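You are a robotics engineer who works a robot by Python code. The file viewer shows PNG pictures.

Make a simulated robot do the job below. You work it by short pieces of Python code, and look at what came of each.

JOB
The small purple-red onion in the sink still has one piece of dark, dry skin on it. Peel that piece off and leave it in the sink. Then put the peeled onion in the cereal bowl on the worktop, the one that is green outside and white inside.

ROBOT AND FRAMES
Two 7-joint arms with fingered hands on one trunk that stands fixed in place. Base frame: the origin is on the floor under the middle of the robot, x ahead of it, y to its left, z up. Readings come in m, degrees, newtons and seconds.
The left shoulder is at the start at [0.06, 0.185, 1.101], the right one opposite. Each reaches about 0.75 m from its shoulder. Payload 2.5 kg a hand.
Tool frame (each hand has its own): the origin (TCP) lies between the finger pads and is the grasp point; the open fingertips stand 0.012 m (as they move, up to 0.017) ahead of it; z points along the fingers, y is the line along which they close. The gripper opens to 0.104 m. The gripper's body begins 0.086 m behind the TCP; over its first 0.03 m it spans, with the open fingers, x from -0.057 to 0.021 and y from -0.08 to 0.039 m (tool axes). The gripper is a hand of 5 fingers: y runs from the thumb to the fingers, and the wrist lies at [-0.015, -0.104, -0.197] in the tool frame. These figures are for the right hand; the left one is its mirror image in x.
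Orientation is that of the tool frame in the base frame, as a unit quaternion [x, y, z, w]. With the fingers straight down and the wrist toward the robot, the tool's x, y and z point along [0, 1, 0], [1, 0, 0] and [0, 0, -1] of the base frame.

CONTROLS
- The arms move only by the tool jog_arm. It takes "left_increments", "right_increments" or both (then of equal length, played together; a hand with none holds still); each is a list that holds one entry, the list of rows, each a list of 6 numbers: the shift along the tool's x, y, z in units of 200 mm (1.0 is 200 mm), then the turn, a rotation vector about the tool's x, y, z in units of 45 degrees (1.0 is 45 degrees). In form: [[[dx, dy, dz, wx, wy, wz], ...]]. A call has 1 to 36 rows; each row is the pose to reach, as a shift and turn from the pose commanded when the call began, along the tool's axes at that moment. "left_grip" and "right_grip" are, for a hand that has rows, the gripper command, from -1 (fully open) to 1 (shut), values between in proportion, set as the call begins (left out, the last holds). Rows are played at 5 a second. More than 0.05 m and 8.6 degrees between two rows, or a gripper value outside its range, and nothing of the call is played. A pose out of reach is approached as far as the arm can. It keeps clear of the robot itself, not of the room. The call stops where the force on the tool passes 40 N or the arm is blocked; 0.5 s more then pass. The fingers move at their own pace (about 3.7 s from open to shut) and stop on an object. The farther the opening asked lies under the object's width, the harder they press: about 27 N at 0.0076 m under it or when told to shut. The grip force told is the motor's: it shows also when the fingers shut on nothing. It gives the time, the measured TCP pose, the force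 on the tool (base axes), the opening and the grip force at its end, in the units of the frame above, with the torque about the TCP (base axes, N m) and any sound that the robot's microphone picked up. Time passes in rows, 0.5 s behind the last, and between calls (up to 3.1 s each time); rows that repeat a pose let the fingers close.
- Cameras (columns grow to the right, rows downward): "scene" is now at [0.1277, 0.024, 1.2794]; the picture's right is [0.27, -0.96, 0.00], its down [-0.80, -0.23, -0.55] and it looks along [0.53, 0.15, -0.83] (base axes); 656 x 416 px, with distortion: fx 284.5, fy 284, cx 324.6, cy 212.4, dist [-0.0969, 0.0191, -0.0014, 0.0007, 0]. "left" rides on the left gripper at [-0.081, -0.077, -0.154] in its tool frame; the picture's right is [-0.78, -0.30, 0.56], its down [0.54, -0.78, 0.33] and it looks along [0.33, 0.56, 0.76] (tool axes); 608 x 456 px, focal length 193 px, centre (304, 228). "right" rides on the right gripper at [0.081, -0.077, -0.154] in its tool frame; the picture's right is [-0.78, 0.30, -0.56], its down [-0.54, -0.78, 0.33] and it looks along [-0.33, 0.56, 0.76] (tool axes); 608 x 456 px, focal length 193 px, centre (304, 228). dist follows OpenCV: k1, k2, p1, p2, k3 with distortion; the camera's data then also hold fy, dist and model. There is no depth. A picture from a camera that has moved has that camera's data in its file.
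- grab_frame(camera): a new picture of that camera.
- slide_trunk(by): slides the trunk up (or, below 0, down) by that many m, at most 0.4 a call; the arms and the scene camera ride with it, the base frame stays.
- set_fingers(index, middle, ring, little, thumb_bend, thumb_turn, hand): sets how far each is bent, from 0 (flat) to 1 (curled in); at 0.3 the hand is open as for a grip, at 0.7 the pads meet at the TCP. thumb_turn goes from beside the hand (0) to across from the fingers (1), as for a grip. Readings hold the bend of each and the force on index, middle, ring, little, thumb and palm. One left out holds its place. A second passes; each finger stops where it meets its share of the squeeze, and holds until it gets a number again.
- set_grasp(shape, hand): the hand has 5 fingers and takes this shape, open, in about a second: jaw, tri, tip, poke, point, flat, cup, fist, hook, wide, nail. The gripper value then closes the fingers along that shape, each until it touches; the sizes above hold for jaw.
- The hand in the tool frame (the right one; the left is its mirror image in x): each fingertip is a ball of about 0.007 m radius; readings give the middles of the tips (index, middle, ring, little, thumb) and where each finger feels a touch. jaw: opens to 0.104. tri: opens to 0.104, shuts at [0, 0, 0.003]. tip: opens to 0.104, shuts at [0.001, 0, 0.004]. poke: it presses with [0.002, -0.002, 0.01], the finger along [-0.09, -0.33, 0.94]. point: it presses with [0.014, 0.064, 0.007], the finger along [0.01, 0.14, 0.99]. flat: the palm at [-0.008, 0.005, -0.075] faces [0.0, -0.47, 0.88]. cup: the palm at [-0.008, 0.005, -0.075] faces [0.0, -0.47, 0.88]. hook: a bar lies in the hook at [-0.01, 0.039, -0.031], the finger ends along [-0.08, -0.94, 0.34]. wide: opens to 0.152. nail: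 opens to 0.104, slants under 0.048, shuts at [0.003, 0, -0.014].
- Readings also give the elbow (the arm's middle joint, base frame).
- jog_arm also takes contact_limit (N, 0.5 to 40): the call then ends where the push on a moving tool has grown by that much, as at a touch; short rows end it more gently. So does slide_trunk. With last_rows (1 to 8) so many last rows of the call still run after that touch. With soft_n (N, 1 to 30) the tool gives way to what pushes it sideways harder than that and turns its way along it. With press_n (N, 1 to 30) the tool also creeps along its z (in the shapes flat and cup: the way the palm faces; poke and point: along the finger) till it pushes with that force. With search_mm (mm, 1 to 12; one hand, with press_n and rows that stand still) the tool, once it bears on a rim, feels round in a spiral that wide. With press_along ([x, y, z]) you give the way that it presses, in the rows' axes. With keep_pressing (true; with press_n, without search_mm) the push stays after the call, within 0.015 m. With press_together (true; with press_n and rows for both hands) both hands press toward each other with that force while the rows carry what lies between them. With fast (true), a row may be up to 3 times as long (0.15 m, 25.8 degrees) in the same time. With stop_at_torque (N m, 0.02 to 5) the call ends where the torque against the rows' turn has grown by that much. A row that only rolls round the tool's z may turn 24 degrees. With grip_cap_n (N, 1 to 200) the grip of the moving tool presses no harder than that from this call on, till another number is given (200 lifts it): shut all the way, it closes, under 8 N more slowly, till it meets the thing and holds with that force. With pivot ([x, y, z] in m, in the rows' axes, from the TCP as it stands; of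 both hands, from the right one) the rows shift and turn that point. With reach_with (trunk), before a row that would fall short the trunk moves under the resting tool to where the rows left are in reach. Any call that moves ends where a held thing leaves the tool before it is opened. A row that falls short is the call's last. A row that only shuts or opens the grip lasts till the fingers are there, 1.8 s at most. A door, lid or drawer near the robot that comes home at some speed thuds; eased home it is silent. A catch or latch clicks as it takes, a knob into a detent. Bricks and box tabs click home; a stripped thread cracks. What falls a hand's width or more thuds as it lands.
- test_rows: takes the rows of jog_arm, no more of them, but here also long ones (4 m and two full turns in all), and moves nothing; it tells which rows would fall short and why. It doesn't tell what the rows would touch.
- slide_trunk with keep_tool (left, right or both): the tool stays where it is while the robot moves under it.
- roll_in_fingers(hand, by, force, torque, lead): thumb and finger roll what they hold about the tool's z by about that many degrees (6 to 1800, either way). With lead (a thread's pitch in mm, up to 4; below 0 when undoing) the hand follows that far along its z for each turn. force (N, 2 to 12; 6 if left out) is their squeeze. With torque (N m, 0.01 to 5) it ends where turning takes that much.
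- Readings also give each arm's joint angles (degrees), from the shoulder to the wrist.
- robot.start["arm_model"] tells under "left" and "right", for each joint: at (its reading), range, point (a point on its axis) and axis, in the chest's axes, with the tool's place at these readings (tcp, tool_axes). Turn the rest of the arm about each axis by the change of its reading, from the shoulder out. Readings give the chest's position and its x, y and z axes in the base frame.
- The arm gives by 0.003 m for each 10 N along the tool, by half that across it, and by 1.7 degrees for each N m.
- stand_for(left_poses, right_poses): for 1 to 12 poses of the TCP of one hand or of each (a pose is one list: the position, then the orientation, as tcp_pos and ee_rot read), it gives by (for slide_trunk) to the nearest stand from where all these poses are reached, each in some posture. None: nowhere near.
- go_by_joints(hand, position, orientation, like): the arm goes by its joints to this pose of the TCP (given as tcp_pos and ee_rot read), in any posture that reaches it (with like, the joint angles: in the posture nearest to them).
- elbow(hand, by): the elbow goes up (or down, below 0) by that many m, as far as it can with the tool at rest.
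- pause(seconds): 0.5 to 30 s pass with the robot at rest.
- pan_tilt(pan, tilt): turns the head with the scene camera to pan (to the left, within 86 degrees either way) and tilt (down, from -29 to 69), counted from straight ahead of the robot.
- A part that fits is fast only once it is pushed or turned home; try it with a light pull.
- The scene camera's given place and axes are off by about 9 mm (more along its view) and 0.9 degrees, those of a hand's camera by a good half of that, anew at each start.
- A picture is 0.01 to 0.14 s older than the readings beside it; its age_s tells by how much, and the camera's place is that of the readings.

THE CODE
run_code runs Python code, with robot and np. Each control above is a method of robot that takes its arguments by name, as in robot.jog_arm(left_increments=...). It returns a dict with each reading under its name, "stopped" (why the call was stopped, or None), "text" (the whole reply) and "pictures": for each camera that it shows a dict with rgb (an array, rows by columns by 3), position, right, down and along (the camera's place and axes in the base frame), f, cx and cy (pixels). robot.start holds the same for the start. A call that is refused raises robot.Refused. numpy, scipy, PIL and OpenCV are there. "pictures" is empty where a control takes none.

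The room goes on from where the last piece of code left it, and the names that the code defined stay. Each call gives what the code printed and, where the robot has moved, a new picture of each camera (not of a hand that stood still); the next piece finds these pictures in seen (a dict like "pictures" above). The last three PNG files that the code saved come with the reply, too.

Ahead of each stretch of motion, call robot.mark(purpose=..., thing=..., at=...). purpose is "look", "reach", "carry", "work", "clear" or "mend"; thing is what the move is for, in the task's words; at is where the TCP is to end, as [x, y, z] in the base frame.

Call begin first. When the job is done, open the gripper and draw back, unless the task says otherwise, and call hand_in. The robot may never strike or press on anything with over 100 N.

Request:
begin()

```text
The code runs in /workdir/runs/start0.
time: 0.0
left_tcp_pos: [0.2338, 0.3618, 1.1638]
left_ee_rot: [0.708, 0.707, 0.0, -0.001]
left_contact_force: [-0.5, 0.7, 0.2]
left_torque: [0.01, 0.0, 0.01]
left_grip_width: 0.1039
left_grasp_force: 0.0
left_shape: jaw
left_bend: [0.3, 0.3, 0.3, 0.3, 0.3, 0.97]
left_finger forces: [0.0, 0.0, 0.0, 0.1, 0.0, 0.0]
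left_fingertips: [[-0.0059, 0.0581, 0.0028], [0.0114, 0.059, 0.0038], [0.028, 0.0604, -0.0004], [0.0432, 0.057, -0.0189], [-0.0006, -0.0586, 0.0022]]
left_joint angles: [64.5, 103.4, 1.7, 111.5, 113.4, -112.2, 23.0]
left_elbow: [0.0137, 0.448, 1.1451]
right_tcp_pos: [0.3779, 0.0624, 1.1654]
right_ee_rot: [0.707, 0.707, 0.0, -0.001]
right_contact_force: [-0.9, -0.1, 0.2]
right_torque: [0.02, 0.03, -0.01]
right_grip_width: 0.1038
right_grasp_force: 0.0
right_shape: jaw
right_bend: [0.3, 0.3, 0.3, 0.3, 0.3, 0.97]
right_finger forces: [0.0, 0.0, 0.0, 0.0, 0.0, 0.1]
right_fingertips: [[0.0063, 0.0588, 0.0026], [-0.0115, 0.0583, 0.0043], [-0.0281, 0.0593, -0.0001], [-0.0435, 0.057, -0.0188], [-0.0001, -0.0594, 0.0019]]
right_joint angles: [133.2, 7.1, -80.1, 87.4, -84.3, 100.8, -98.6]
right_elbow: [0.2534, -0.1985, 1.2902]
trunk travel left (down, up): [-0.656, 0.194]
chest position: [0.0017, 0.0022, 1.1021]
chest axes: [[1.0, 0.0, -0.0021], [0.0, 1.0, -0.0021], [0.0021, 0.0021, 1.0]]
head pan, tilt: [15.8, 56.2]
at 0 s; pictures: scene, right, left
```

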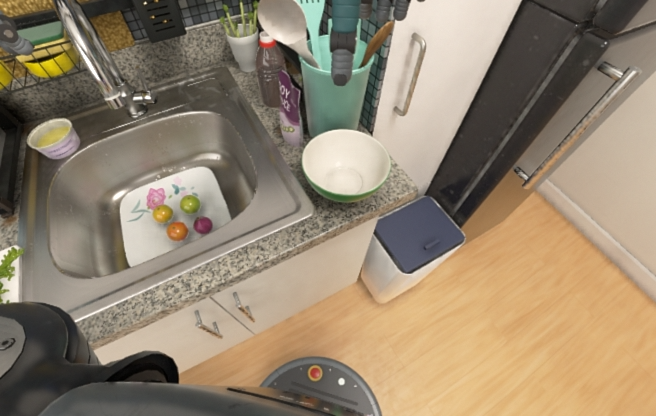

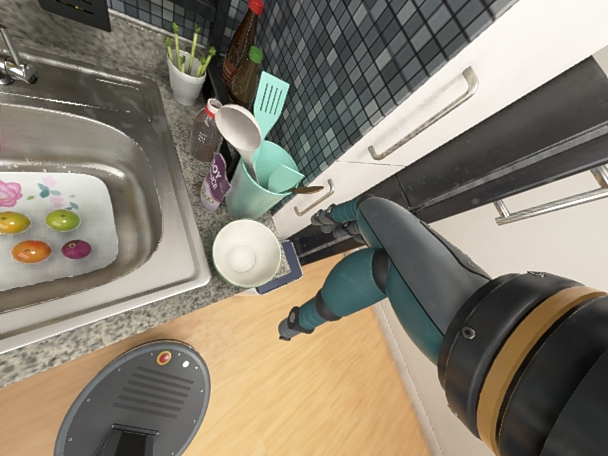

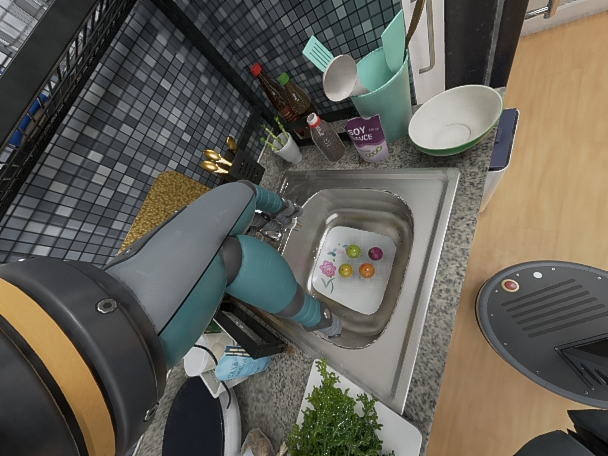

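```python
import cv2, json
from PIL import Image
from scipy.spatial.transform import Rotation as R
print({k:(v if k not in('pictures','text') else None) for k,v in robot.start.items()})
P=robot.start['pictures']
for k,v in P.items():
    print(k,{a:b for a,b in v.items() if a!='rgb'})
def crop(p,box,name,s=6):
    im=Image.fromarray(p['rgb'] if isinstance(p,dict) else p).crop(box)
    im=im.resize((im.width*s,im.height*s),Image.BICUBIC); im.save(name)
crop(P['scene'],(110,150,250,280),'a.png')
crop(P['right'],(0,170,140,300),'b.png')
crop(P['left'],(300,210,420,330),'c.png',7)
```

```text
{'stopped': None, 'text': None, 'time': 0.0, 'left_tcp_pos': [0.2338, 0.3618, 1.1638], 'left_ee_rot': [0.708, 0.707, 0.0, -0.001], 'left_contact_force': [-0.5, 0.7, 0.2], 'left_torque': [0.01, 0.0, 0.01], 'left_grip_width': 0.1039, 'left_grasp_force': 0.0, 'left_shape': 'jaw', 'left_bend': [0.3, 0.3, 0.3, 0.3, 0.3, 0.97], 'left_finger forces': [0.0, 0.0, 0.0, 0.1, 0.0, 0.0], 'left_fingertips': [[-0.0059, 0.0581, 0.0028], [0.0114, 0.059, 0.0038], [0.028, 0.0604, -0.0004], [0.0432, 0.057, -0.0189], [-0.0006, -0.0586, 0.0022]], 'left_joint angles': [64.5, 103.4, 1.7, 111.5, 113.4, -112.2, 23.0], 'left_elbow': [0.0137, 0.448, 1.1451], 'right_tcp_pos': [0.3779, 0.0624, 1.1654], 'right_ee_rot': [0.707, 0.707, 0.0, -0.001], 'right_contact_force': [-0.9, -0.1, 0.2], 'right_torque': [0.02, 0.03, -0.01], 'right_grip_width': 0.1038, 'right_grasp_force': 0.0, 'right_shape': 'jaw', 'right_bend': [0.3, 0.3, 0.3, 0.3, 0.3, 0.97], 'right_finger forces': [0.0, 0.0, 0.0, 0.0, 0.0, 0.1], 'right_fingertips': [[0.0063, 0.0588, 0.0026], [-0.0115, 0.0583, 0.0043], [-0.0281, 0.0593, -0.0001], [-0.0435, 0.057, -0.0188], [-0.0001, -0.0594, 0.0019]], 'right_joint angles': [133.2, 7.1, -80.1, 87.4, -84.3, 100.8,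 -98.6], 'right_elbow': [0.2534, -0.1985, 1.2902], 'trunk travel left (down, up)': [-0.656, 0.194], 'chest position': [0.0017, 0.0022, 1.1021], 'chest axes': [[1.0, 0.0, -0.0021], [0.0, 1.0, -0.0021], [0.0021, 0.0021, 1.0]], 'head pan, tilt': [15.8, 56.2], 'pictures': None, 'arm_model': {'left': {'at': [64.53, 103.35, 1.66, 111.52, 113.38, -112.19, 22.95], 'range': [[-66.0, 170.0], [-23.0, 147.0], [-147.0, 147.0], [2.0, 144.0], [-164.0, 164.0], [-115.0, 115.0], [-172.0, 172.0]], 'point': [[0.0577, 0.1224, 0.0003], [0.0577, 0.1826, 0.0005], [0.0408, 0.2614, 0.0087], [0.0094, 0.4451, 0.046], [0.0453, 0.4334, 0.1211], [0.1234, 0.3701, 0.2623], [0.1567, 0.3703, 0.2185]], 'axis': [[0.0, -1.0, -0.0021], [0.4282, -0.0019, 0.9037], [0.2087, -0.9728, -0.101], [0.8913, 0.2316, -0.3897], [-0.451, 0.3649, -0.8145], [-0.311, -0.9196, -0.2399], [-0.6043, -0.0034, 0.7967]], 'slides': [False, False, False, False, False, False, False], 'tcp': [0.2285, 0.3559, 0.0654], 'tool_axes': [[0.0003, 1.0, 0.0046], [1.0, -0.0003, 0.0032], [0.0032, 0.0046, -1.0]]}, 'right': {'at': [133.21, 7.1, -80.08, 87.4, -84.27, 100.83, -98.57], 'range': [[-66.0, 170.0], [-23.0, 147.0], [-147.0, 147.0], [2.0, 144.0], [-164.0, 164.0], [-115.0, 115.0], [-172.0, 172.0]], 'point': [[0.0577, -0.1272, -0.0002], [0.0577, -0.1874, -0.0003], [0.1161, -0.1975, 0.0548], [0.252, -0.2016, 0.1877], [0.2667, -0.1258, 0.2208], [0.2672, 0.0425, 0.2627], [0.3004, 0.0426, 0.2189]], 'axis': [[0.0, -1.0, -0.0021], [0.6863, 0.0016, -0.7274], [0.7218, -0.125, 0.6807], [-0.6915, -0.1725, 0.7015], [0.0031, 0.9704, 0.2416], [-0.7879, 0.1511, -0.597], [0.6043, 0.0028, -0.7968]], 'slides': [False, False, False, False, False, False, False], 'tcp': [0.3723, 0.0582, 0.0658], 'tool_axes': [[0.0, 1.0, 0.0035], [1.0, 0.0, 0.0031], [0.0031, 0.0035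, -1.0]]}}}
scene {'position': array([0.1277, 0.024 , 1.2794]), 'right': array([ 0.2727, -0.9621,  0.0015]), 'down': array([-0.8007, -0.2278, -0.5541]), 'along': array([ 0.5334,  0.1499, -0.8325]), 'f': 284.5, 'cx': 324.6, 'cy': 212.4, 'fy': 284.0, 'dist': array([-0.0969,  0.0191, -0.0014,  0.0007,  0.    ]), 'model': 'radial', 'age_s': 0.029}
right {'position': array([0.2995, 0.1447, 1.3206]), 'right': array([ 0.2982, -0.7756,  0.5564]), 'down': array([-0.7769, -0.5359, -0.3305]), 'along': array([ 0.5544, -0.3337, -0.7624]), 'f': 193.1, 'cx': 304.0, 'cy': 228.0, 'age_s': 0.03}
left {'position': array([0.1556, 0.2779, 1.3189]), 'right': array([-0.2964, -0.7757, -0.5573]), 'down': array([-0.7763,  0.5355, -0.3325]), 'along': array([ 0.5563,  0.334 , -0.7609]), 'f': 193.1, 'cx': 304.0, 'cy': 228.0, 'age_s': 0.042}
at 0 s; pictures: a.png, b.png, c.png
```

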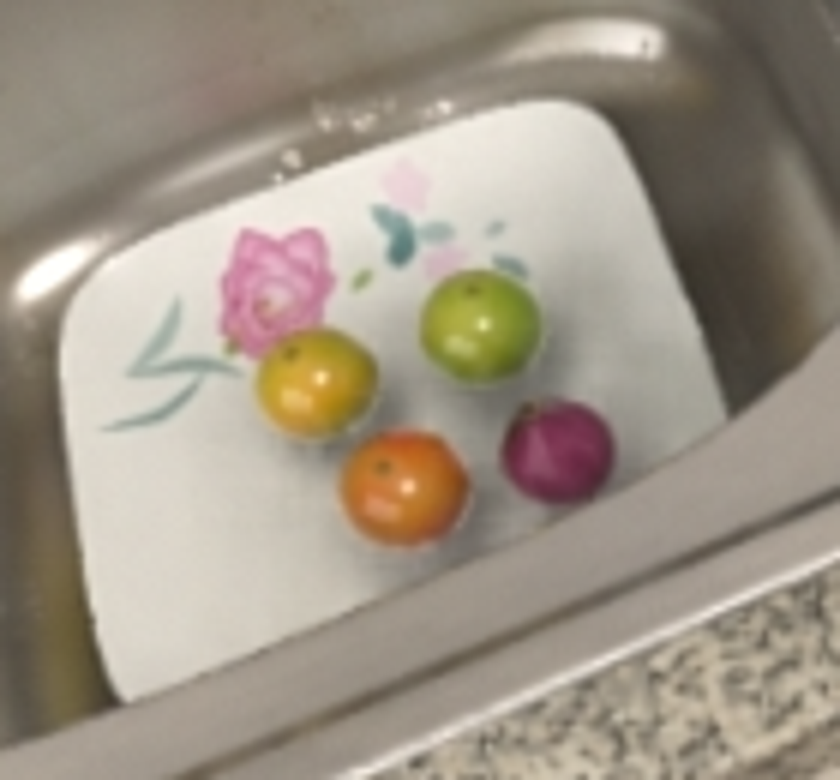

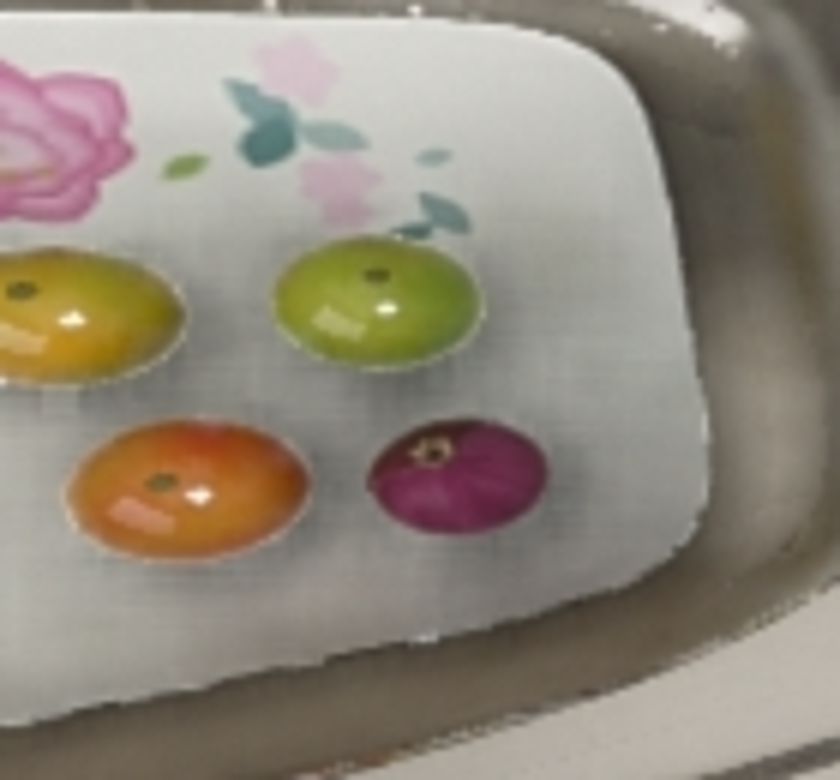

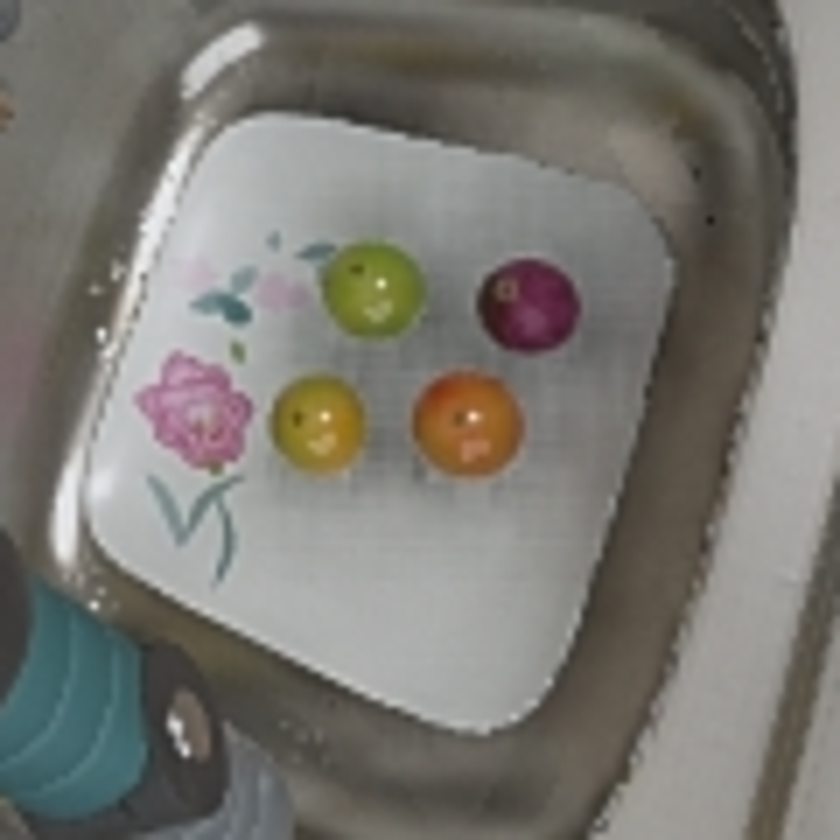

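```python
np.set_printoptions(precision=4,suppress=True,linewidth=160)
def ray(p,u,v):
    if 'dist' in p:
        K=np.array([[p['f'],0,p['cx']],[0,p['fy'],p['cy']],[0,0,1]])
        x,y=cv2.undistortPointsIter(np.array([[[u,v]]],float),K,np.array(p['dist']),None,None,(3,100,1e-9))[0,0]
    else:
        x,y=(u-p['cx'])/p['f'],(v-p['cy'])/p['f']
    d=x*np.array(p['right'])+y*np.array(p['down'])+np.array(p['along'])
    return np.array(p['position']),d/np.linalg.norm(d)
def proj(p,X):
    X=np.atleast_2d(X)-np.array(p['position'])
    c=np.stack([X@p['right'],X@p['down'],X@p['along']],1)
    if 'dist' in p:
        K=np.array([[p['f'],0,p['cx']],[0,p['fy'],p['cy']],[0,0,1]])
        return cv2.projectPoints(c,np.zeros(3),np.zeros(3),K,np.array(p['dist']))[0].reshape(-1,2).squeeze()
    return (c[:,:2]/c[:,2:]*p['f']+[p['cx'],p['cy']]).squeeze()
def tri(obs):
    A=np.zeros((3,3));b=np.zeros(3)
    for p,u,v in obs:
        o,d=ray(p,u,v);M=np.eye(3)-np.outer(d,d);A+=M;b+=M@o
    X=np.linalg.solve(A,b)
    return X,[np.round(proj(p,X)-[u,v],1) for p,u,v in obs]
def onz(p,u,v,z):
    o,d=ray(p,u,v);return o+d*(z-o[2])/d[2]
S,Rr,L=P['scene'],P['right'],P['left']
def c2(box,s,u,v): return box[0]+u/s-0.5,box[1]+v/s-0.5
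def t3(a,b,c):
    obs=[]
    if a: obs.append((S,*c2((110,150),6,*a)))
    if b: obs.append((Rr,*c2((0,170),6,*b)))
    if c: obs.append((L,*c2((300,210),7,*c)))
    return tri(obs)
print('onion',t3((558,452),(458,476),(529,305)))
print('neck',t3((526,408),(432,452),(506,290)))
print('green',t3((480,326),(378,303),(374,289)))
print('orange',t3((405,488),(188,490),(468,424)))
print('yellow',t3((317,382),(62,316),(319,424)))
print('leaf',t3((362,279),(184,167),(238,352)))
print('leaf2',t3((497,228),(433,157),(274,241)))
print('leaf3',t3((400,245),(268,145),(235,312)))
print('bowl bottom',tri([(S,345,181),(Rr,241,259),(L,454,135)]))
print('sink corner',tri([(S,312,213),(Rr,209,284),(L,459,169)]))
for k in P: Image.fromarray(P[k]['rgb']).resize((P[k]['rgb'].shape[1]*2,P[k]['rgb'].shape[0]*2),Image.BICUBIC).save(k+'0.png')
```

```text
onion (array([0.3403, 0.3388, 0.7921]), [array([1. , 1.3]), array([-3.3,  0. ]), array([-0.4, -1.3])])
neck (array([0.3409, 0.3398, 0.8178]), [array([1.5, 1.5]), array([-4.5, -0.2]), array([-0.4, -1.5])])
green (array([0.375 , 0.3874, 0.7986]), [array([1. , 1.7]), array([-3.9, -0.7]), array([-0.2, -1.5])])
orange (array([0.3105, 0.3801, 0.7955]), [array([1. , 1.7]), array([-4.5, -0.3]), array([-0.3, -1.7])])
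yellow (array([0.338 , 0.4331, 0.7966]), [array([1.1, 1.9]), array([-5.5, -0.9]), array([-0.2, -1.7])])
leaf (array([0.3902, 0.4578, 0.7793]), [array([0.8, 2.1]), array([-4.7, -1.3]), array([-0.1, -1.7])])
leaf2 (array([0.4272, 0.4214, 0.7781]), [array([0.6, 1.9]), array([-3.3, -1.3]), array([ 0. , -1.4])])
leaf3 (array([0.4066, 0.4502, 0.7815]), [array([0.8, 2.3]), array([-4.8, -1.7]), array([ 0.1, -1.8])])
bowl bottom (array([0.4323, 0.0742, 0.9139]), [array([ 0.1, -0.2]), array([0.4, 1.7]), array([-2.2,  0.3])])
sink corner (array([0.3646, 0.1079, 0.903 ]), [array([ 2.1, -0.7]), array([-2.1,  0.4]), array([-0., -0.])])
at 0 s; pictures: scene0.png, right0.png, left0.png
```

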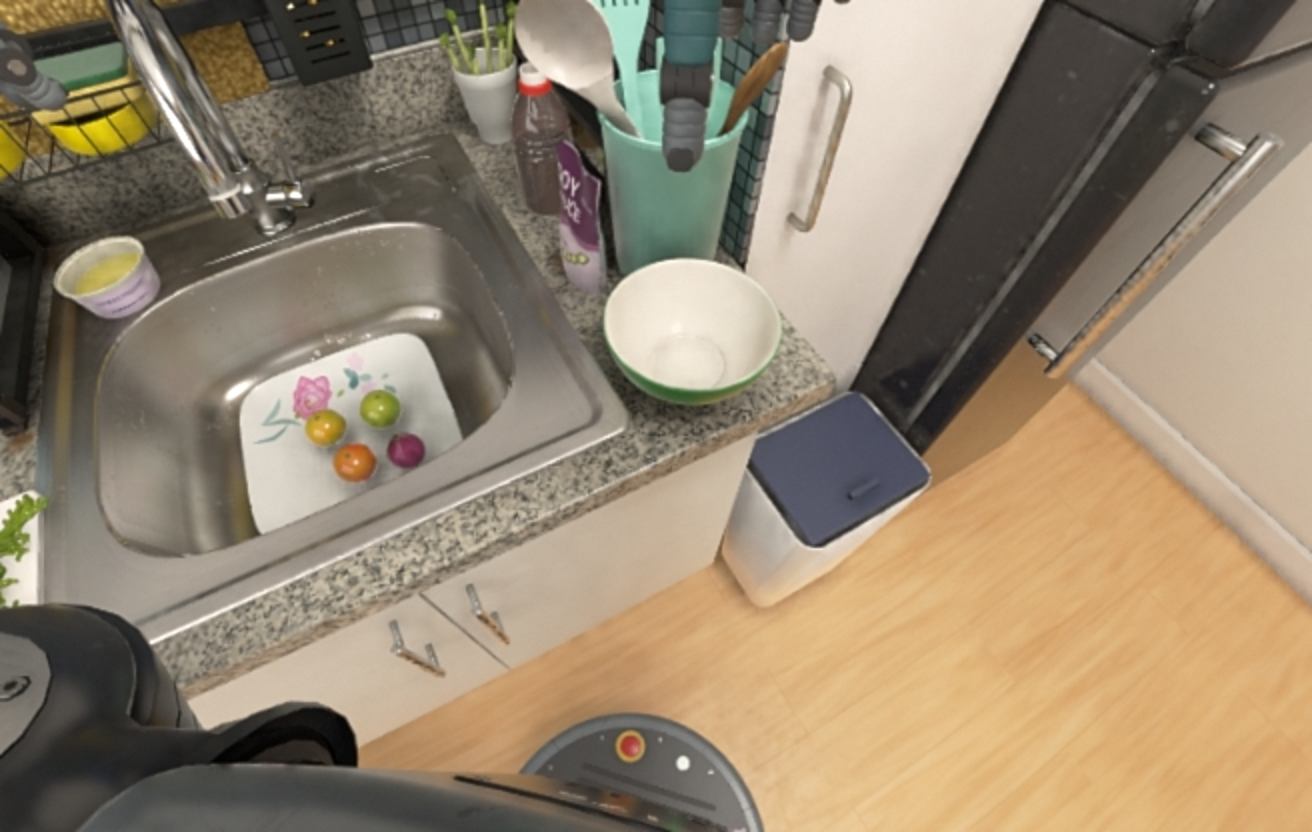

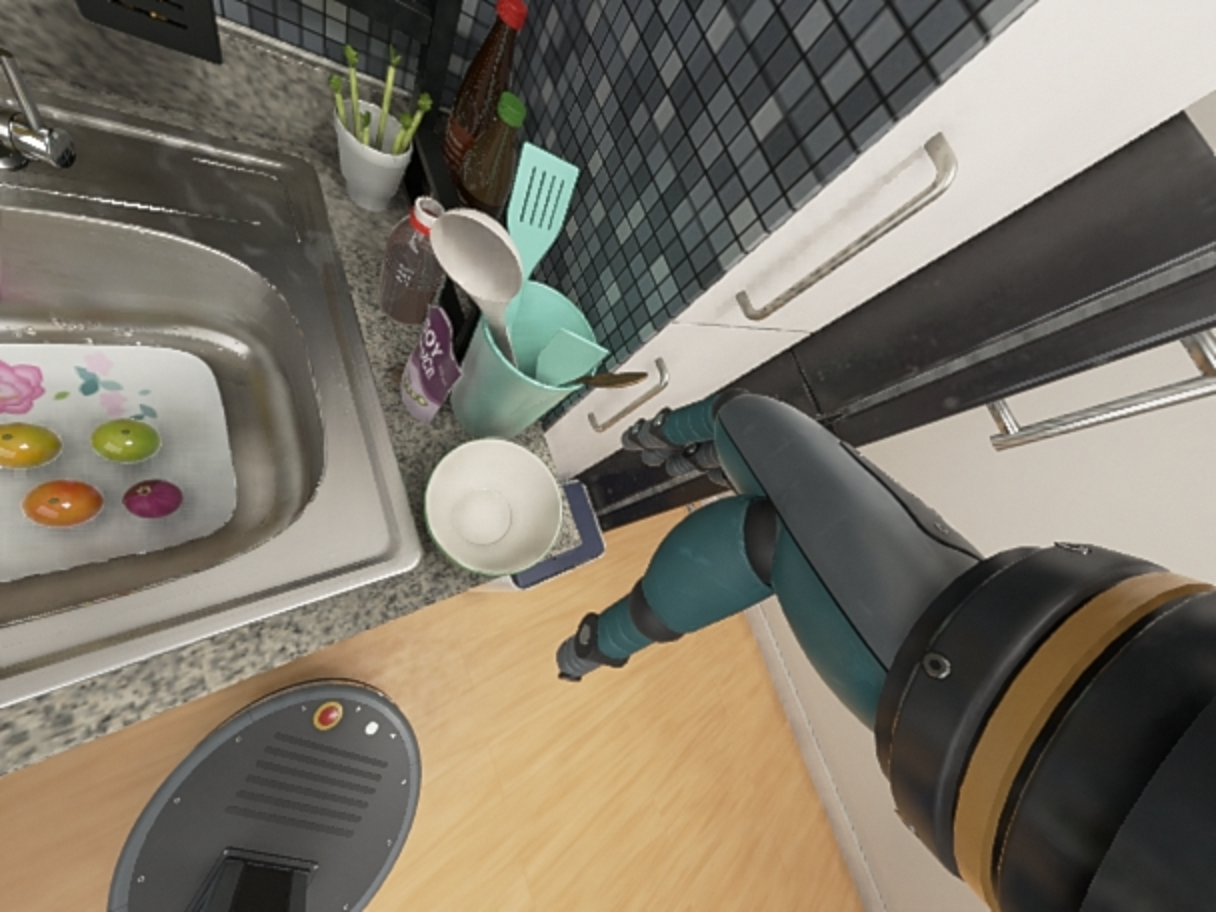

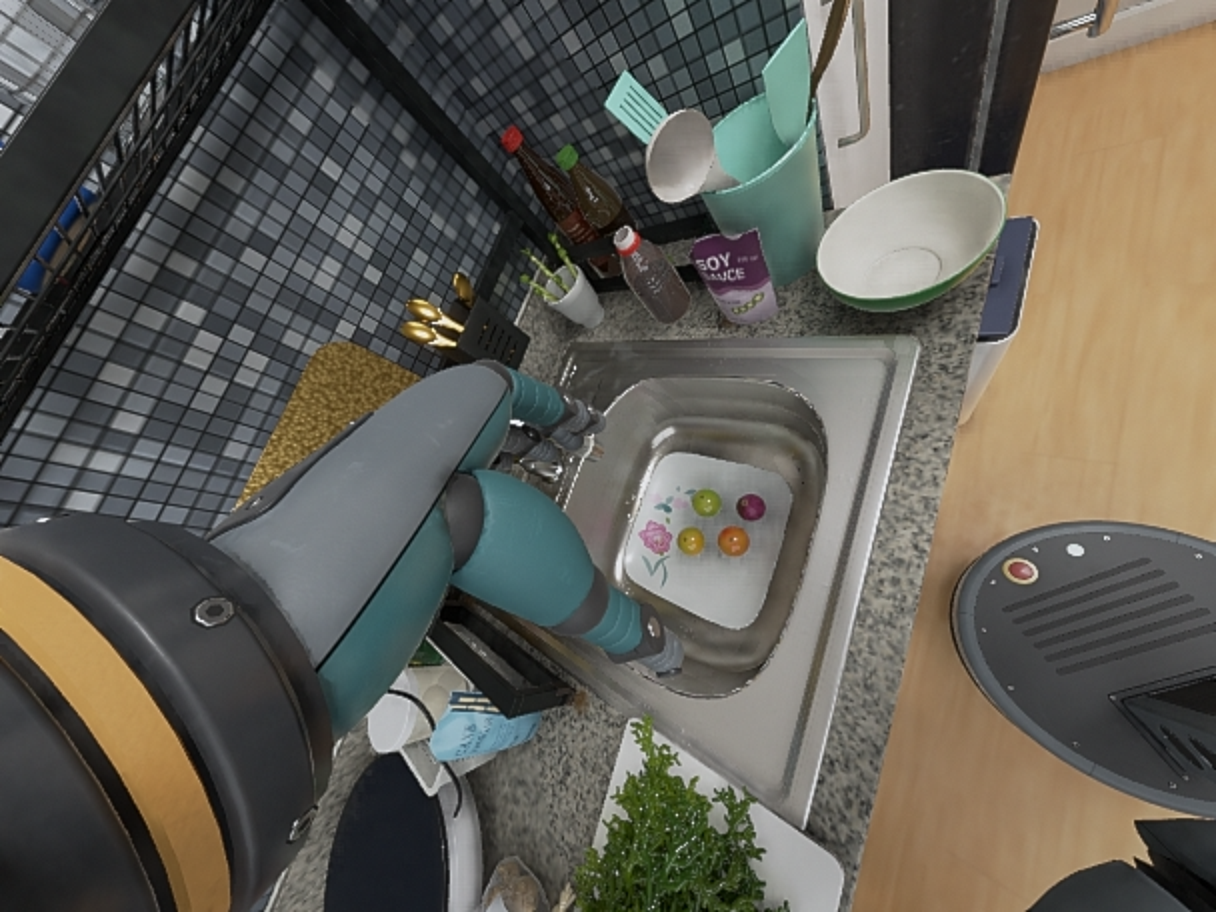

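```python
for nm,pts in dict(basin=[(97,430),(105,370),(150,300),(250,250),(350,225),(440,225),(490,280),(513,360),(490,420),(440,455),(300,520),(200,555),(130,548),(103,500)],outer=[(627,425),(452,135),(150,640),(48,260)],edge=[(835,380),(185,680)]).items():
    print(nm)
    for u,v in pts: print('  ',(u,v),onz(S,u/2-.25,v/2-.25,0.903))
robot.mark(purpose="look",thing="onion in the sink",at=[0.2338,0.3618,1.1638])
r=robot.pan_tilt(pan=42,tilt=45)
print(r['text'])
```

```text
basin
   (97, 430) [0.2327 0.549  0.903 ]
   (105, 370) [0.2886 0.5969 0.903 ]
   (150, 300) [0.3763 0.6238 0.903 ]
   (250, 250) [0.4685 0.566  0.903 ]
   (350, 225) [0.5319 0.478  0.903 ]
   (440, 225) [0.5555 0.3783 0.903 ]
   (490, 280) [0.4899 0.2876 0.903 ]
   (513, 360) [0.4019 0.2243 0.903 ]
   (490, 420) [0.3385 0.2169 0.903 ]
   (440, 455) [0.2974 0.2411 0.903 ]
   (300, 520) [0.2163 0.3181 0.903 ]
   (200, 555) [0.1688 0.3765 0.903 ]
   (130, 548) [0.1557 0.4352 0.903 ]
   (103, 500) [0.181  0.4889 0.903 ]
outer
   (627, 425) [0.3642 0.1092 0.903 ]
   (452, 135) [0.7267 0.4545 0.903 ]
   (150, 640) [0.106  0.3708 0.903 ]
   (48, 260) [0.3972 0.8038 0.903 ]
edge
   (835, 380) [ 0.4563 -0.0469  0.903 ]
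   (185, 680) [0.0929 0.3288 0.903 ]
time: 1.3
left_tcp_pos: [0.2333, 0.3615, 1.1641]
left_ee_rot: [0.708, 0.707, 0.0, -0.001]
left_contact_force: [0.2, 0.1, -0.2]
left_torque: [-0.01, 0.0, -0.01]
left_grip_width: 0.1039
left_grasp_force: 0.0
left_shape: jaw
left_bend: [0.3, 0.3, 0.3, 0.3, 0.3, 0.97]
left_finger forces: [0.0, 0.1, 0.1, 0.1, 0.0, 0.0]
left_fingertips: [[-0.0059, 0.0581, 0.0028], [0.0114, 0.059, 0.0038], [0.028, 0.0604, -0.0004], [0.0432, 0.057, -0.0189], [-0.0006, -0.0586, 0.0022]]
left_joint angles: [64.3, 103.5, 1.8, 111.5, 113.5, -112.2, 23.0]
left_elbow: [0.0091, 0.4499, 1.1483]
right_tcp_pos: [0.3775, 0.0621, 1.1651]
right_ee_rot: [0.707, 0.707, -0.001, 0.0]
right_contact_force: [0.0, 0.2, -0.8]
right_torque: [-0.02, 0.0, -0.01]
right_grip_width: 0.1038
right_grasp_force: 0.0
right_shape: jaw
right_bend: [0.3, 0.3, 0.3, 0.3, 0.3, 0.97]
right_finger forces: [0.1, 0.0, 0.0, 0.0, 0.1, 0.0]
right_fingertips: [[0.0063, 0.0588, 0.0026], [-0.0115, 0.0583, 0.0043], [-0.0281, 0.0593, -0.0001], [-0.0435, 0.057, -0.0188], [-0.0001, -0.0594, 0.0019]]
right_joint angles: [133.2, 7.1, -80.1, 87.5, -84.2, 100.9, -98.5]
right_elbow: [0.2534, -0.1985, 1.2902]
trunk travel left (down, up): [-0.656, 0.194]
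chest position: [0.0017, 0.0022, 1.1021]
chest axes: [[1.0, 0.0, -0.0021], [0.0, 1.0, -0.0022], [0.0021, 0.0022, 1.0]]
head pan, tilt: [42.0, 45.1]
at 1 s; pictures: scene
```

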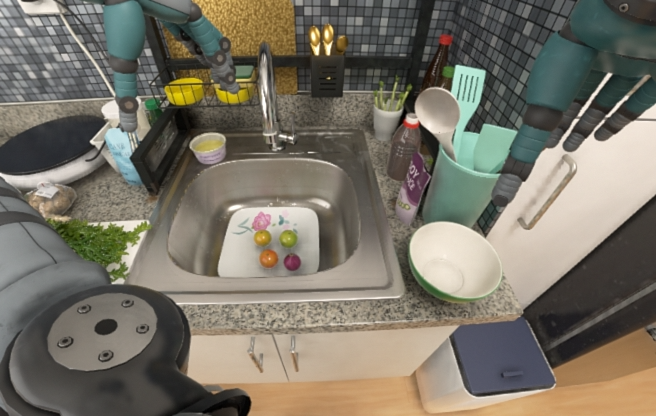

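```python
def avg(cam,n=6):
    fr=[robot.grab_frame(camera=cam)['pictures'][cam] for i in range(n)]
    p=dict(fr[-1]); p['rgb']=np.mean([f['rgb'].astype(float) for f in fr],0).round().astype(np.uint8); return p
S1=avg('scene'); R1=avg('right'); L1=avg('left')
print({a:b for a,b in S1.items() if a!='rgb'})
crop(S1,(130,0,530,320),'a.png',3)
crop(R1,(50,225,105,275),'b.png',16)
crop(L1,(355,235,395,275),'c.png',20)
g=robot.grab_frame(camera='left'); print(g.keys(), g['text'])
```

```text
{'position': array([0.1198, 0.0632, 1.2957]), 'right': array([ 0.6691, -0.7432,  0.0002]), 'down': array([-0.5278, -0.4753, -0.7039]), 'along': array([ 0.5233,  0.4708, -0.7103]), 'f': 284.5, 'cx': 324.6, 'cy': 212.4, 'fy': 284.0, 'dist': array([-0.0969,  0.0191, -0.0014,  0.0007,  0.    ]), 'model': 'radial', 'age_s': 0.027}
dict_keys(['stopped', 'text', 'taken', 'pictures']) taken
at 1 s; pictures: a.png, b.png, c.png
```

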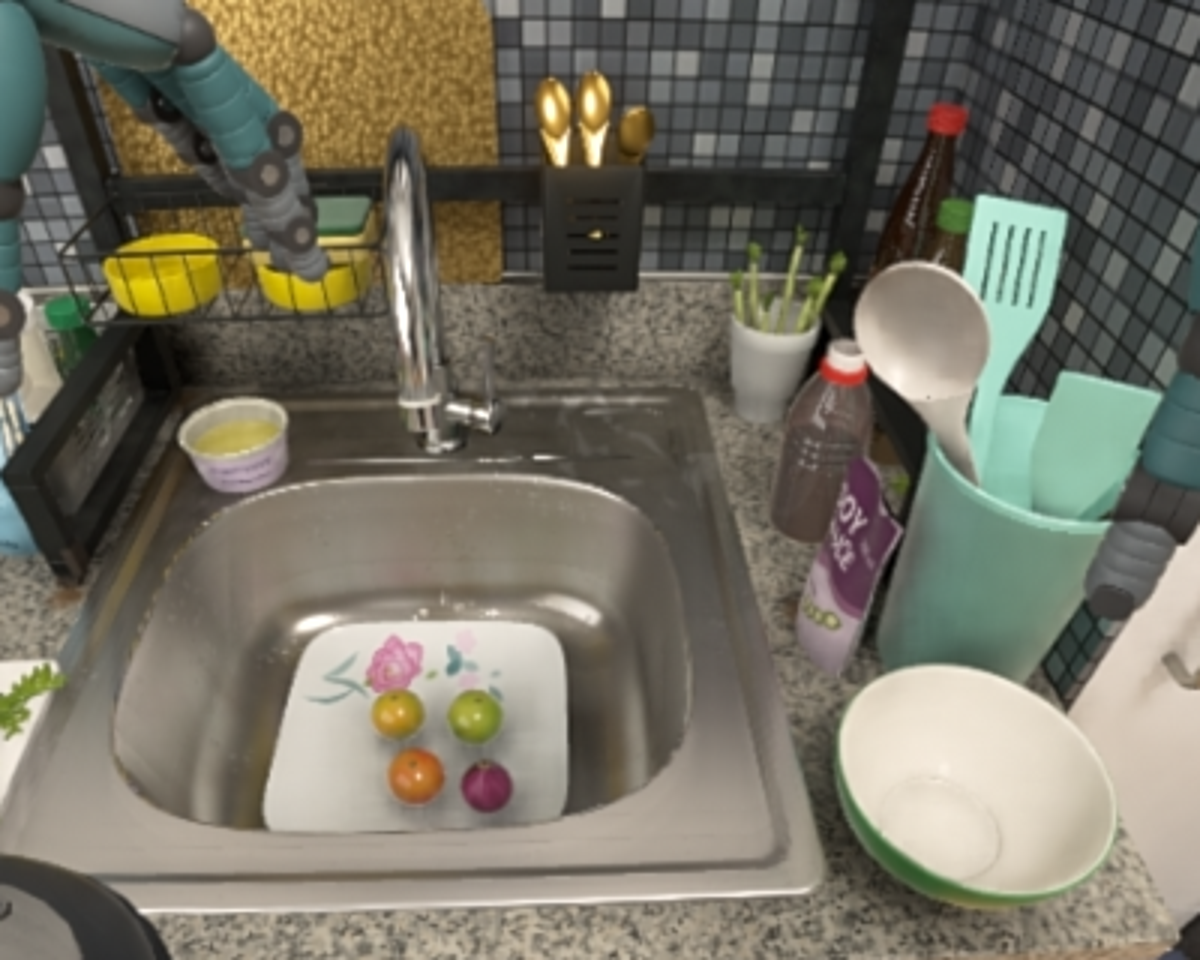

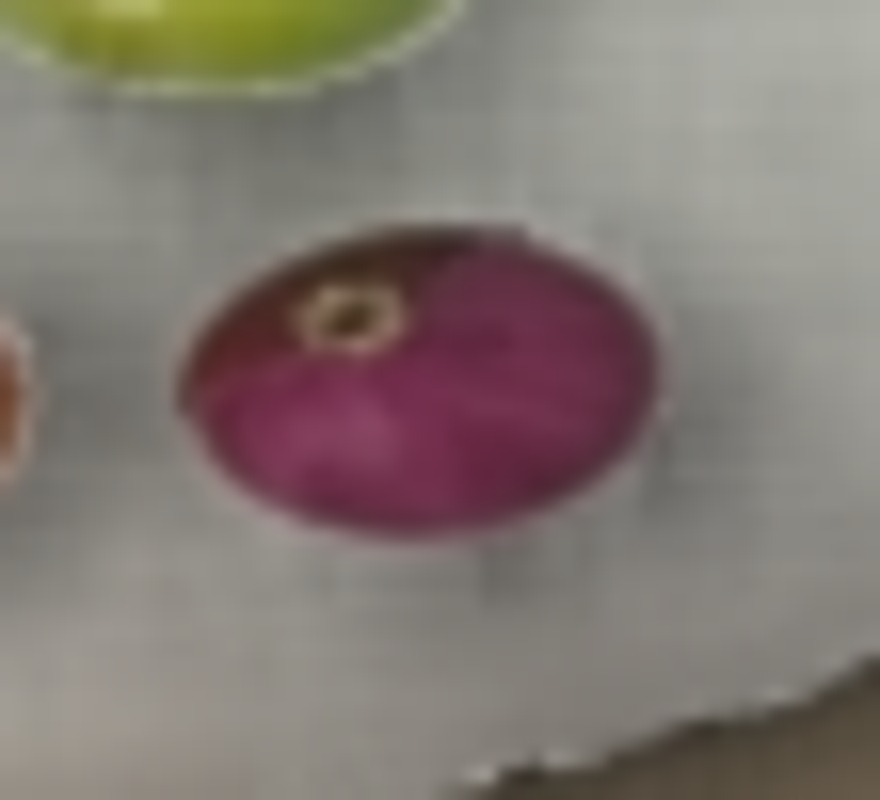

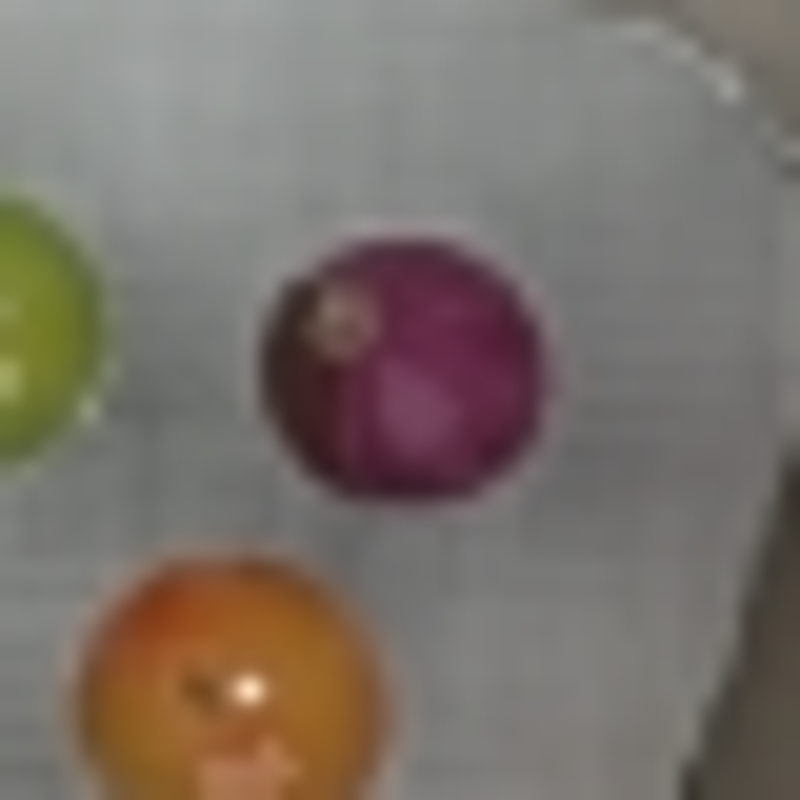

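```python
def crop(p,box,name,s=6,gam=1.0):
    a=p['rgb'] if isinstance(p,dict) else p
    a=(255*(a/255.)**gam).astype(np.uint8)
    im=Image.fromarray(a).crop(tuple(int(b) for b in box))
    im=im.resize((int(im.width*s),int(im.height*s)),Image.LANCZOS)
    if name: im.save(name)
    return im
crop(S1,(272,240,312,280),'a.png',20,0.7)
crop(S,(183,205,223,245),'b.png',20,0.7)
crop(R1,(55,230,100,270),'c.png',20,0.7)
print('spout',tri([(S1,130+420/3,408/3),(S,228/2,205/2)]))
print('tapbase',tri([(S1,130+443/3,440/3),(S,274/2,222/2),(R1,4,80)]))
print('spoon',tri([(S1,130+922/3,330/3),(R1,478/2,255/2),(L1,680/2,155/2)]))
print('soy top',tri([(S1,130+865/3,457/3),(R1,436/2,304/2),(L1,693/2,240/2)]))
print('spat',tri([(S1,130+1160/3,392/3),(R1,608/2,352/2),(L1,804/2,18/2)]))
print('wood',tri([(S,785/2,43/2),(R1,646/2,375/2)]))
```

```text
spout (array([0.4211, 0.4803, 1.0049]), [array([ 0.1, -0.1]), array([-0.1,  0.2])])
tapbase (array([0.4897, 0.5296, 0.9251]), [array([5.5, 0.6]), array([2. , 1.5]), array([-20.8,  -7.9])])
spoon (array([0.5252, 0.2012, 1.1141]), [array([ 2.3, -1. ]), array([-1.9, -0.8]), array([0.6, 1.1])])
soy top (array([0.5433, 0.2206, 1.0233]), [array([ 1.7, -1. ]), array([-1. , -0.3]), array([0.4, 1. ])])
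spat (array([0.5136, 0.0916, 1.1301]), [array([ 2.3, -2.3]), array([-0.6,  0.1]), array([0.5, 2.6])])
wood (array([0.5313, 0.0502, 1.124 ]), [array([-1.8,  1.5]), array([ 1.7, -0.2])])
at 1 s; pictures: a.png, b.png, c.png
```

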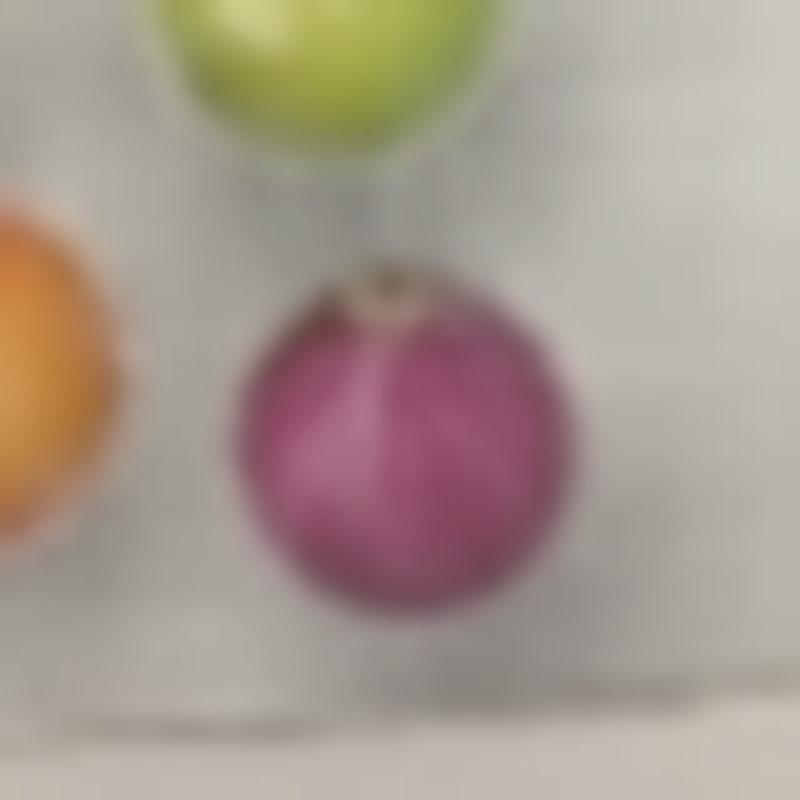

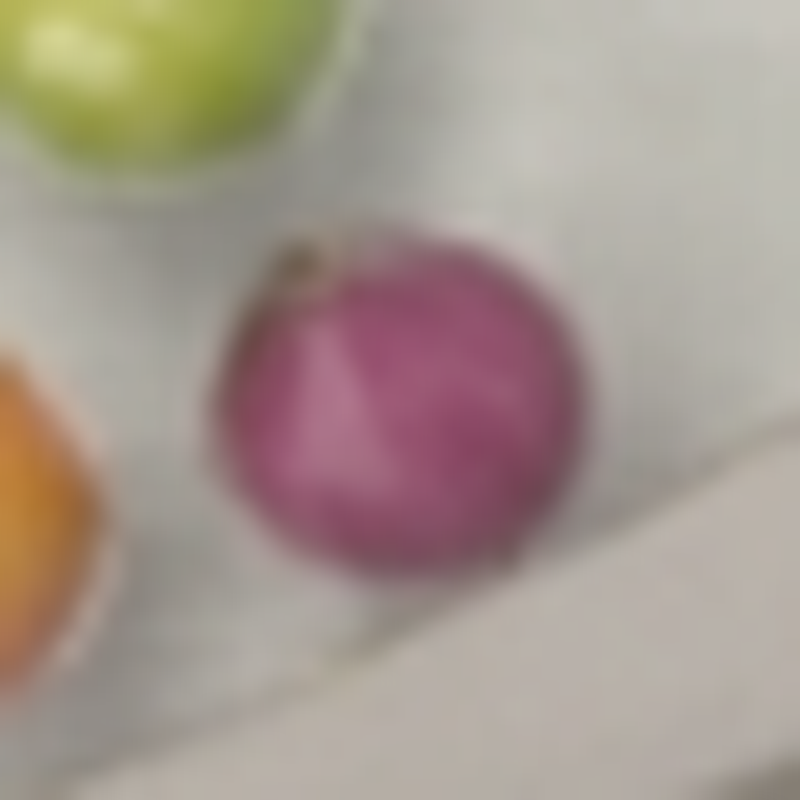

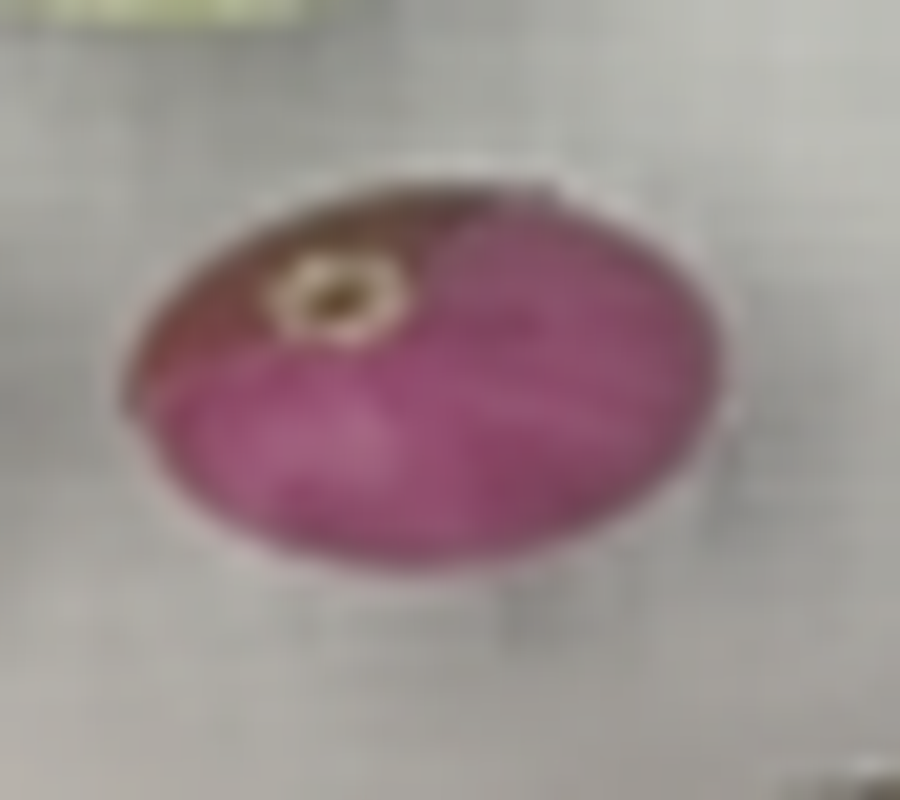

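```python
def onsph(p,u,v,c,r):
    o,d=ray(p,u,v); t=(c-o)@d; q=o+t*d; h=r*r-np.sum((q-c)**2)
    X=q-d*np.sqrt(max(h,0)); e=X-c
    return np.round([np.degrees(np.arctan2(e[1],e[0])),np.degrees(np.arcsin(e[2]/np.linalg.norm(e))),np.linalg.norm(e)*1000],1)
def fitcone(p,pts):
    D=np.array([ray(p,*q)[1] for q in pts]); n=np.linalg.lstsq(D,np.ones(len(D)),rcond=None)[0]
    return n/np.linalg.norm(n),np.arccos(1/np.linalg.norm(n))
f=lambda u,v:c2((55,230),20,u,v)
d,a=fitcone(R1,[f(*q) for q in [(722,360),(680,255),(640,505),(420,570),(250,530),(170,470),(590,210)]])
o=R1['position']; t=(0.792-o[2])/d[2]; c=o+t*d; rad=t*np.sin(a); print(c,rad)
for q in [(130,405),(200,370),(270,340),(420,270),(470,220),(520,195),(555,188),(338,297),(250,230),(380,188)]: print(q,onsph(R1,*f(*q),c,rad))
f=lambda u,v:c2((355,235),20,u,v)
d,a=fitcone(L1,[f(*q) for q in [(410,235),(515,290),(548,380),(505,470),(400,505),(330,485),(350,245)]])
o=L1['position']; t=(0.792-o[2])/d[2]; c=o+t*d; rad=t*np.sin(a); print(c,rad)
for q in [(305,280),(335,400),(335,470),(343,322),(262,370)]: print(q,onsph(L1,*f(*q),c,rad))
f=lambda u,v:c2((272,240),20,u,v)
d,a=fitcone(S1,[f(*q) for q in [(235,450),(290,570),(410,620),(530,570),(578,450),(520,315),(280,330)]])
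o=S1['position']; t=(0.792-o[2])/d[2]; c=o+t*d; rad=t*np.sin(a); print(c,rad)

AM=robot.start['arm_model']
def fk(h,q,chest=np.array([0.0017,0.0022,1.1021])):
    m=AM[h]; T=np.eye(4); pts=[]
    for i in range(7):
        p=np.array(m['point'][i]); a=np.array(m['axis'][i]); a=a/np.linalg.norm(a)
        pts.append(T[:3,:3]@p+T[:3,3])
        Ri=R.from_rotvec(a*np.radians(q[i]-m['at'][i])).as_matrix()
        Ti=np.eye(4);Ti[:3,:3]=Ri;Ti[:3,3]=p-Ri@p; T=T@Ti
    C=np.array([[1.0, 0.0, -0.0021], [0.0, 1.0, -0.0021], [0.0021, 0.0021, 1.0]]).T
    return chest+C@(T[:3,:3]@np.array(m['tcp'])+T[:3,3]), C@T[:3,:3]@np.array(m['tool_axes']).T, chest+np.array(pts)@C.T
print(fk('left',r['left_joint angles'])); print(fk('right',r['right_joint angles']))
```

```text
[0.3431 0.3338 0.792 ] 0.01775851092431865
(130, 405) [132.7  13.7  18.6]
(200, 370) [134.3  48.4  17.8]
(270, 340) [127.1  67.1  17.8]
(420, 270) [18.4 70.5 17.8]
(470, 220) [17.8 47.7 17.8]
(520, 195) [17.5 22.2 17.8]
(555, 188) [14.4 11.6 18.7]
(338, 297) [77.  75.6 17.8]
(250, 230) [76.5 22.1 18.6]
(380, 188) [48.4 19.8 18.4]
[0.3363 0.3399 0.792 ] 0.018169976364378723
(305, 280) [15.4 40.9 18.2]
(335, 400) [121.1  60.8  18.2]
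(335, 470) [126.7  23.5  18.2]
(343, 322) [21.7 78.2 18.2]
(262, 370) [65.1 21.4 18.2]
[0.3336 0.3494 0.792 ] 0.0183089180688684
(array([0.2299, 0.3581, 1.1662]), array([[-0.001 ,  1.    , -0.0014],
       [ 1.    ,  0.001 ,  0.0024],
       [ 0.0024, -0.0014, -1.    ]]), array([[0.0594, 0.1246, 1.102 ],
       [0.0594, 0.1848, 1.1021],
       [0.0424, 0.2636, 1.1103],
       [0.0107, 0.4472, 1.1477],
       [0.0469, 0.4357, 1.2226],
       [0.1257, 0.3726, 1.3636],
       [0.1588, 0.3728, 1.3196]]))
(array([0.3737, 0.0603, 1.1664]), array([[ 0.0004,  1.    , -0.0003],
       [ 1.    , -0.0004, -0.0003],
       [-0.0003, -0.0003, -1.    ]]), array([[ 0.0594, -0.125 ,  1.102 ],
       [ 0.0594, -0.1852,  1.1021],
       [ 0.1179, -0.1952,  1.1571],
       [ 0.2541, -0.199 ,  1.2897],
       [ 0.2688, -0.1231,  1.3225],
       [ 0.2692,  0.0454,  1.3638],
       [ 0.3023,  0.0453,  1.3198]]))
at 1 s; pictures: none, as the robot has not moved
```

```python
crop(L1,(230,180,330,280),'a.png',9,0.7)
crop(S1,(230,30,330,170),'b.png',7,0.8)
crop(R1,(0,0,120,120),'c.png',7,0.8)
for z in (0.98,1.0,1.02,1.04,1.06,1.08,1.1):
    X=onz(S1,130+420/3,412/3,z); print(X,(proj(L1,X)-[230,180])*9,proj(R1,X),proj(S,X)*2)
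```

```text
[0.4426 0.5113 0.98  ] [393.2559 482.4807] [-81.0343  52.7537] [232.8017 210.1357]
[0.4222 0.4829 1.    ] [436.0359 463.9605] [-87.8519  61.5213] [229.5652 209.1119]
[0.4017 0.4545 1.02  ] [486.0951 442.289 ] [-95.9494  71.935 ] [225.8547 207.9382]
[0.3813 0.4261 1.04  ] [545.4639 416.5873] [-105.7248   84.5063] [221.5575 206.5791]
[0.3608 0.3978 1.06  ] [617.0057 385.6156] [-117.7595   99.9833] [216.5226 204.9868]
[0.3404 0.3694 1.08  ] [704.8919 347.5682] [-132.9394  119.505 ] [210.5419 203.0954]
[0.3199 0.341  1.1   ] [815.4461 299.7074] [-152.6828  144.8954] [203.3208 200.8119]
at 1 s; pictures: a.png, b.png, c.png
```

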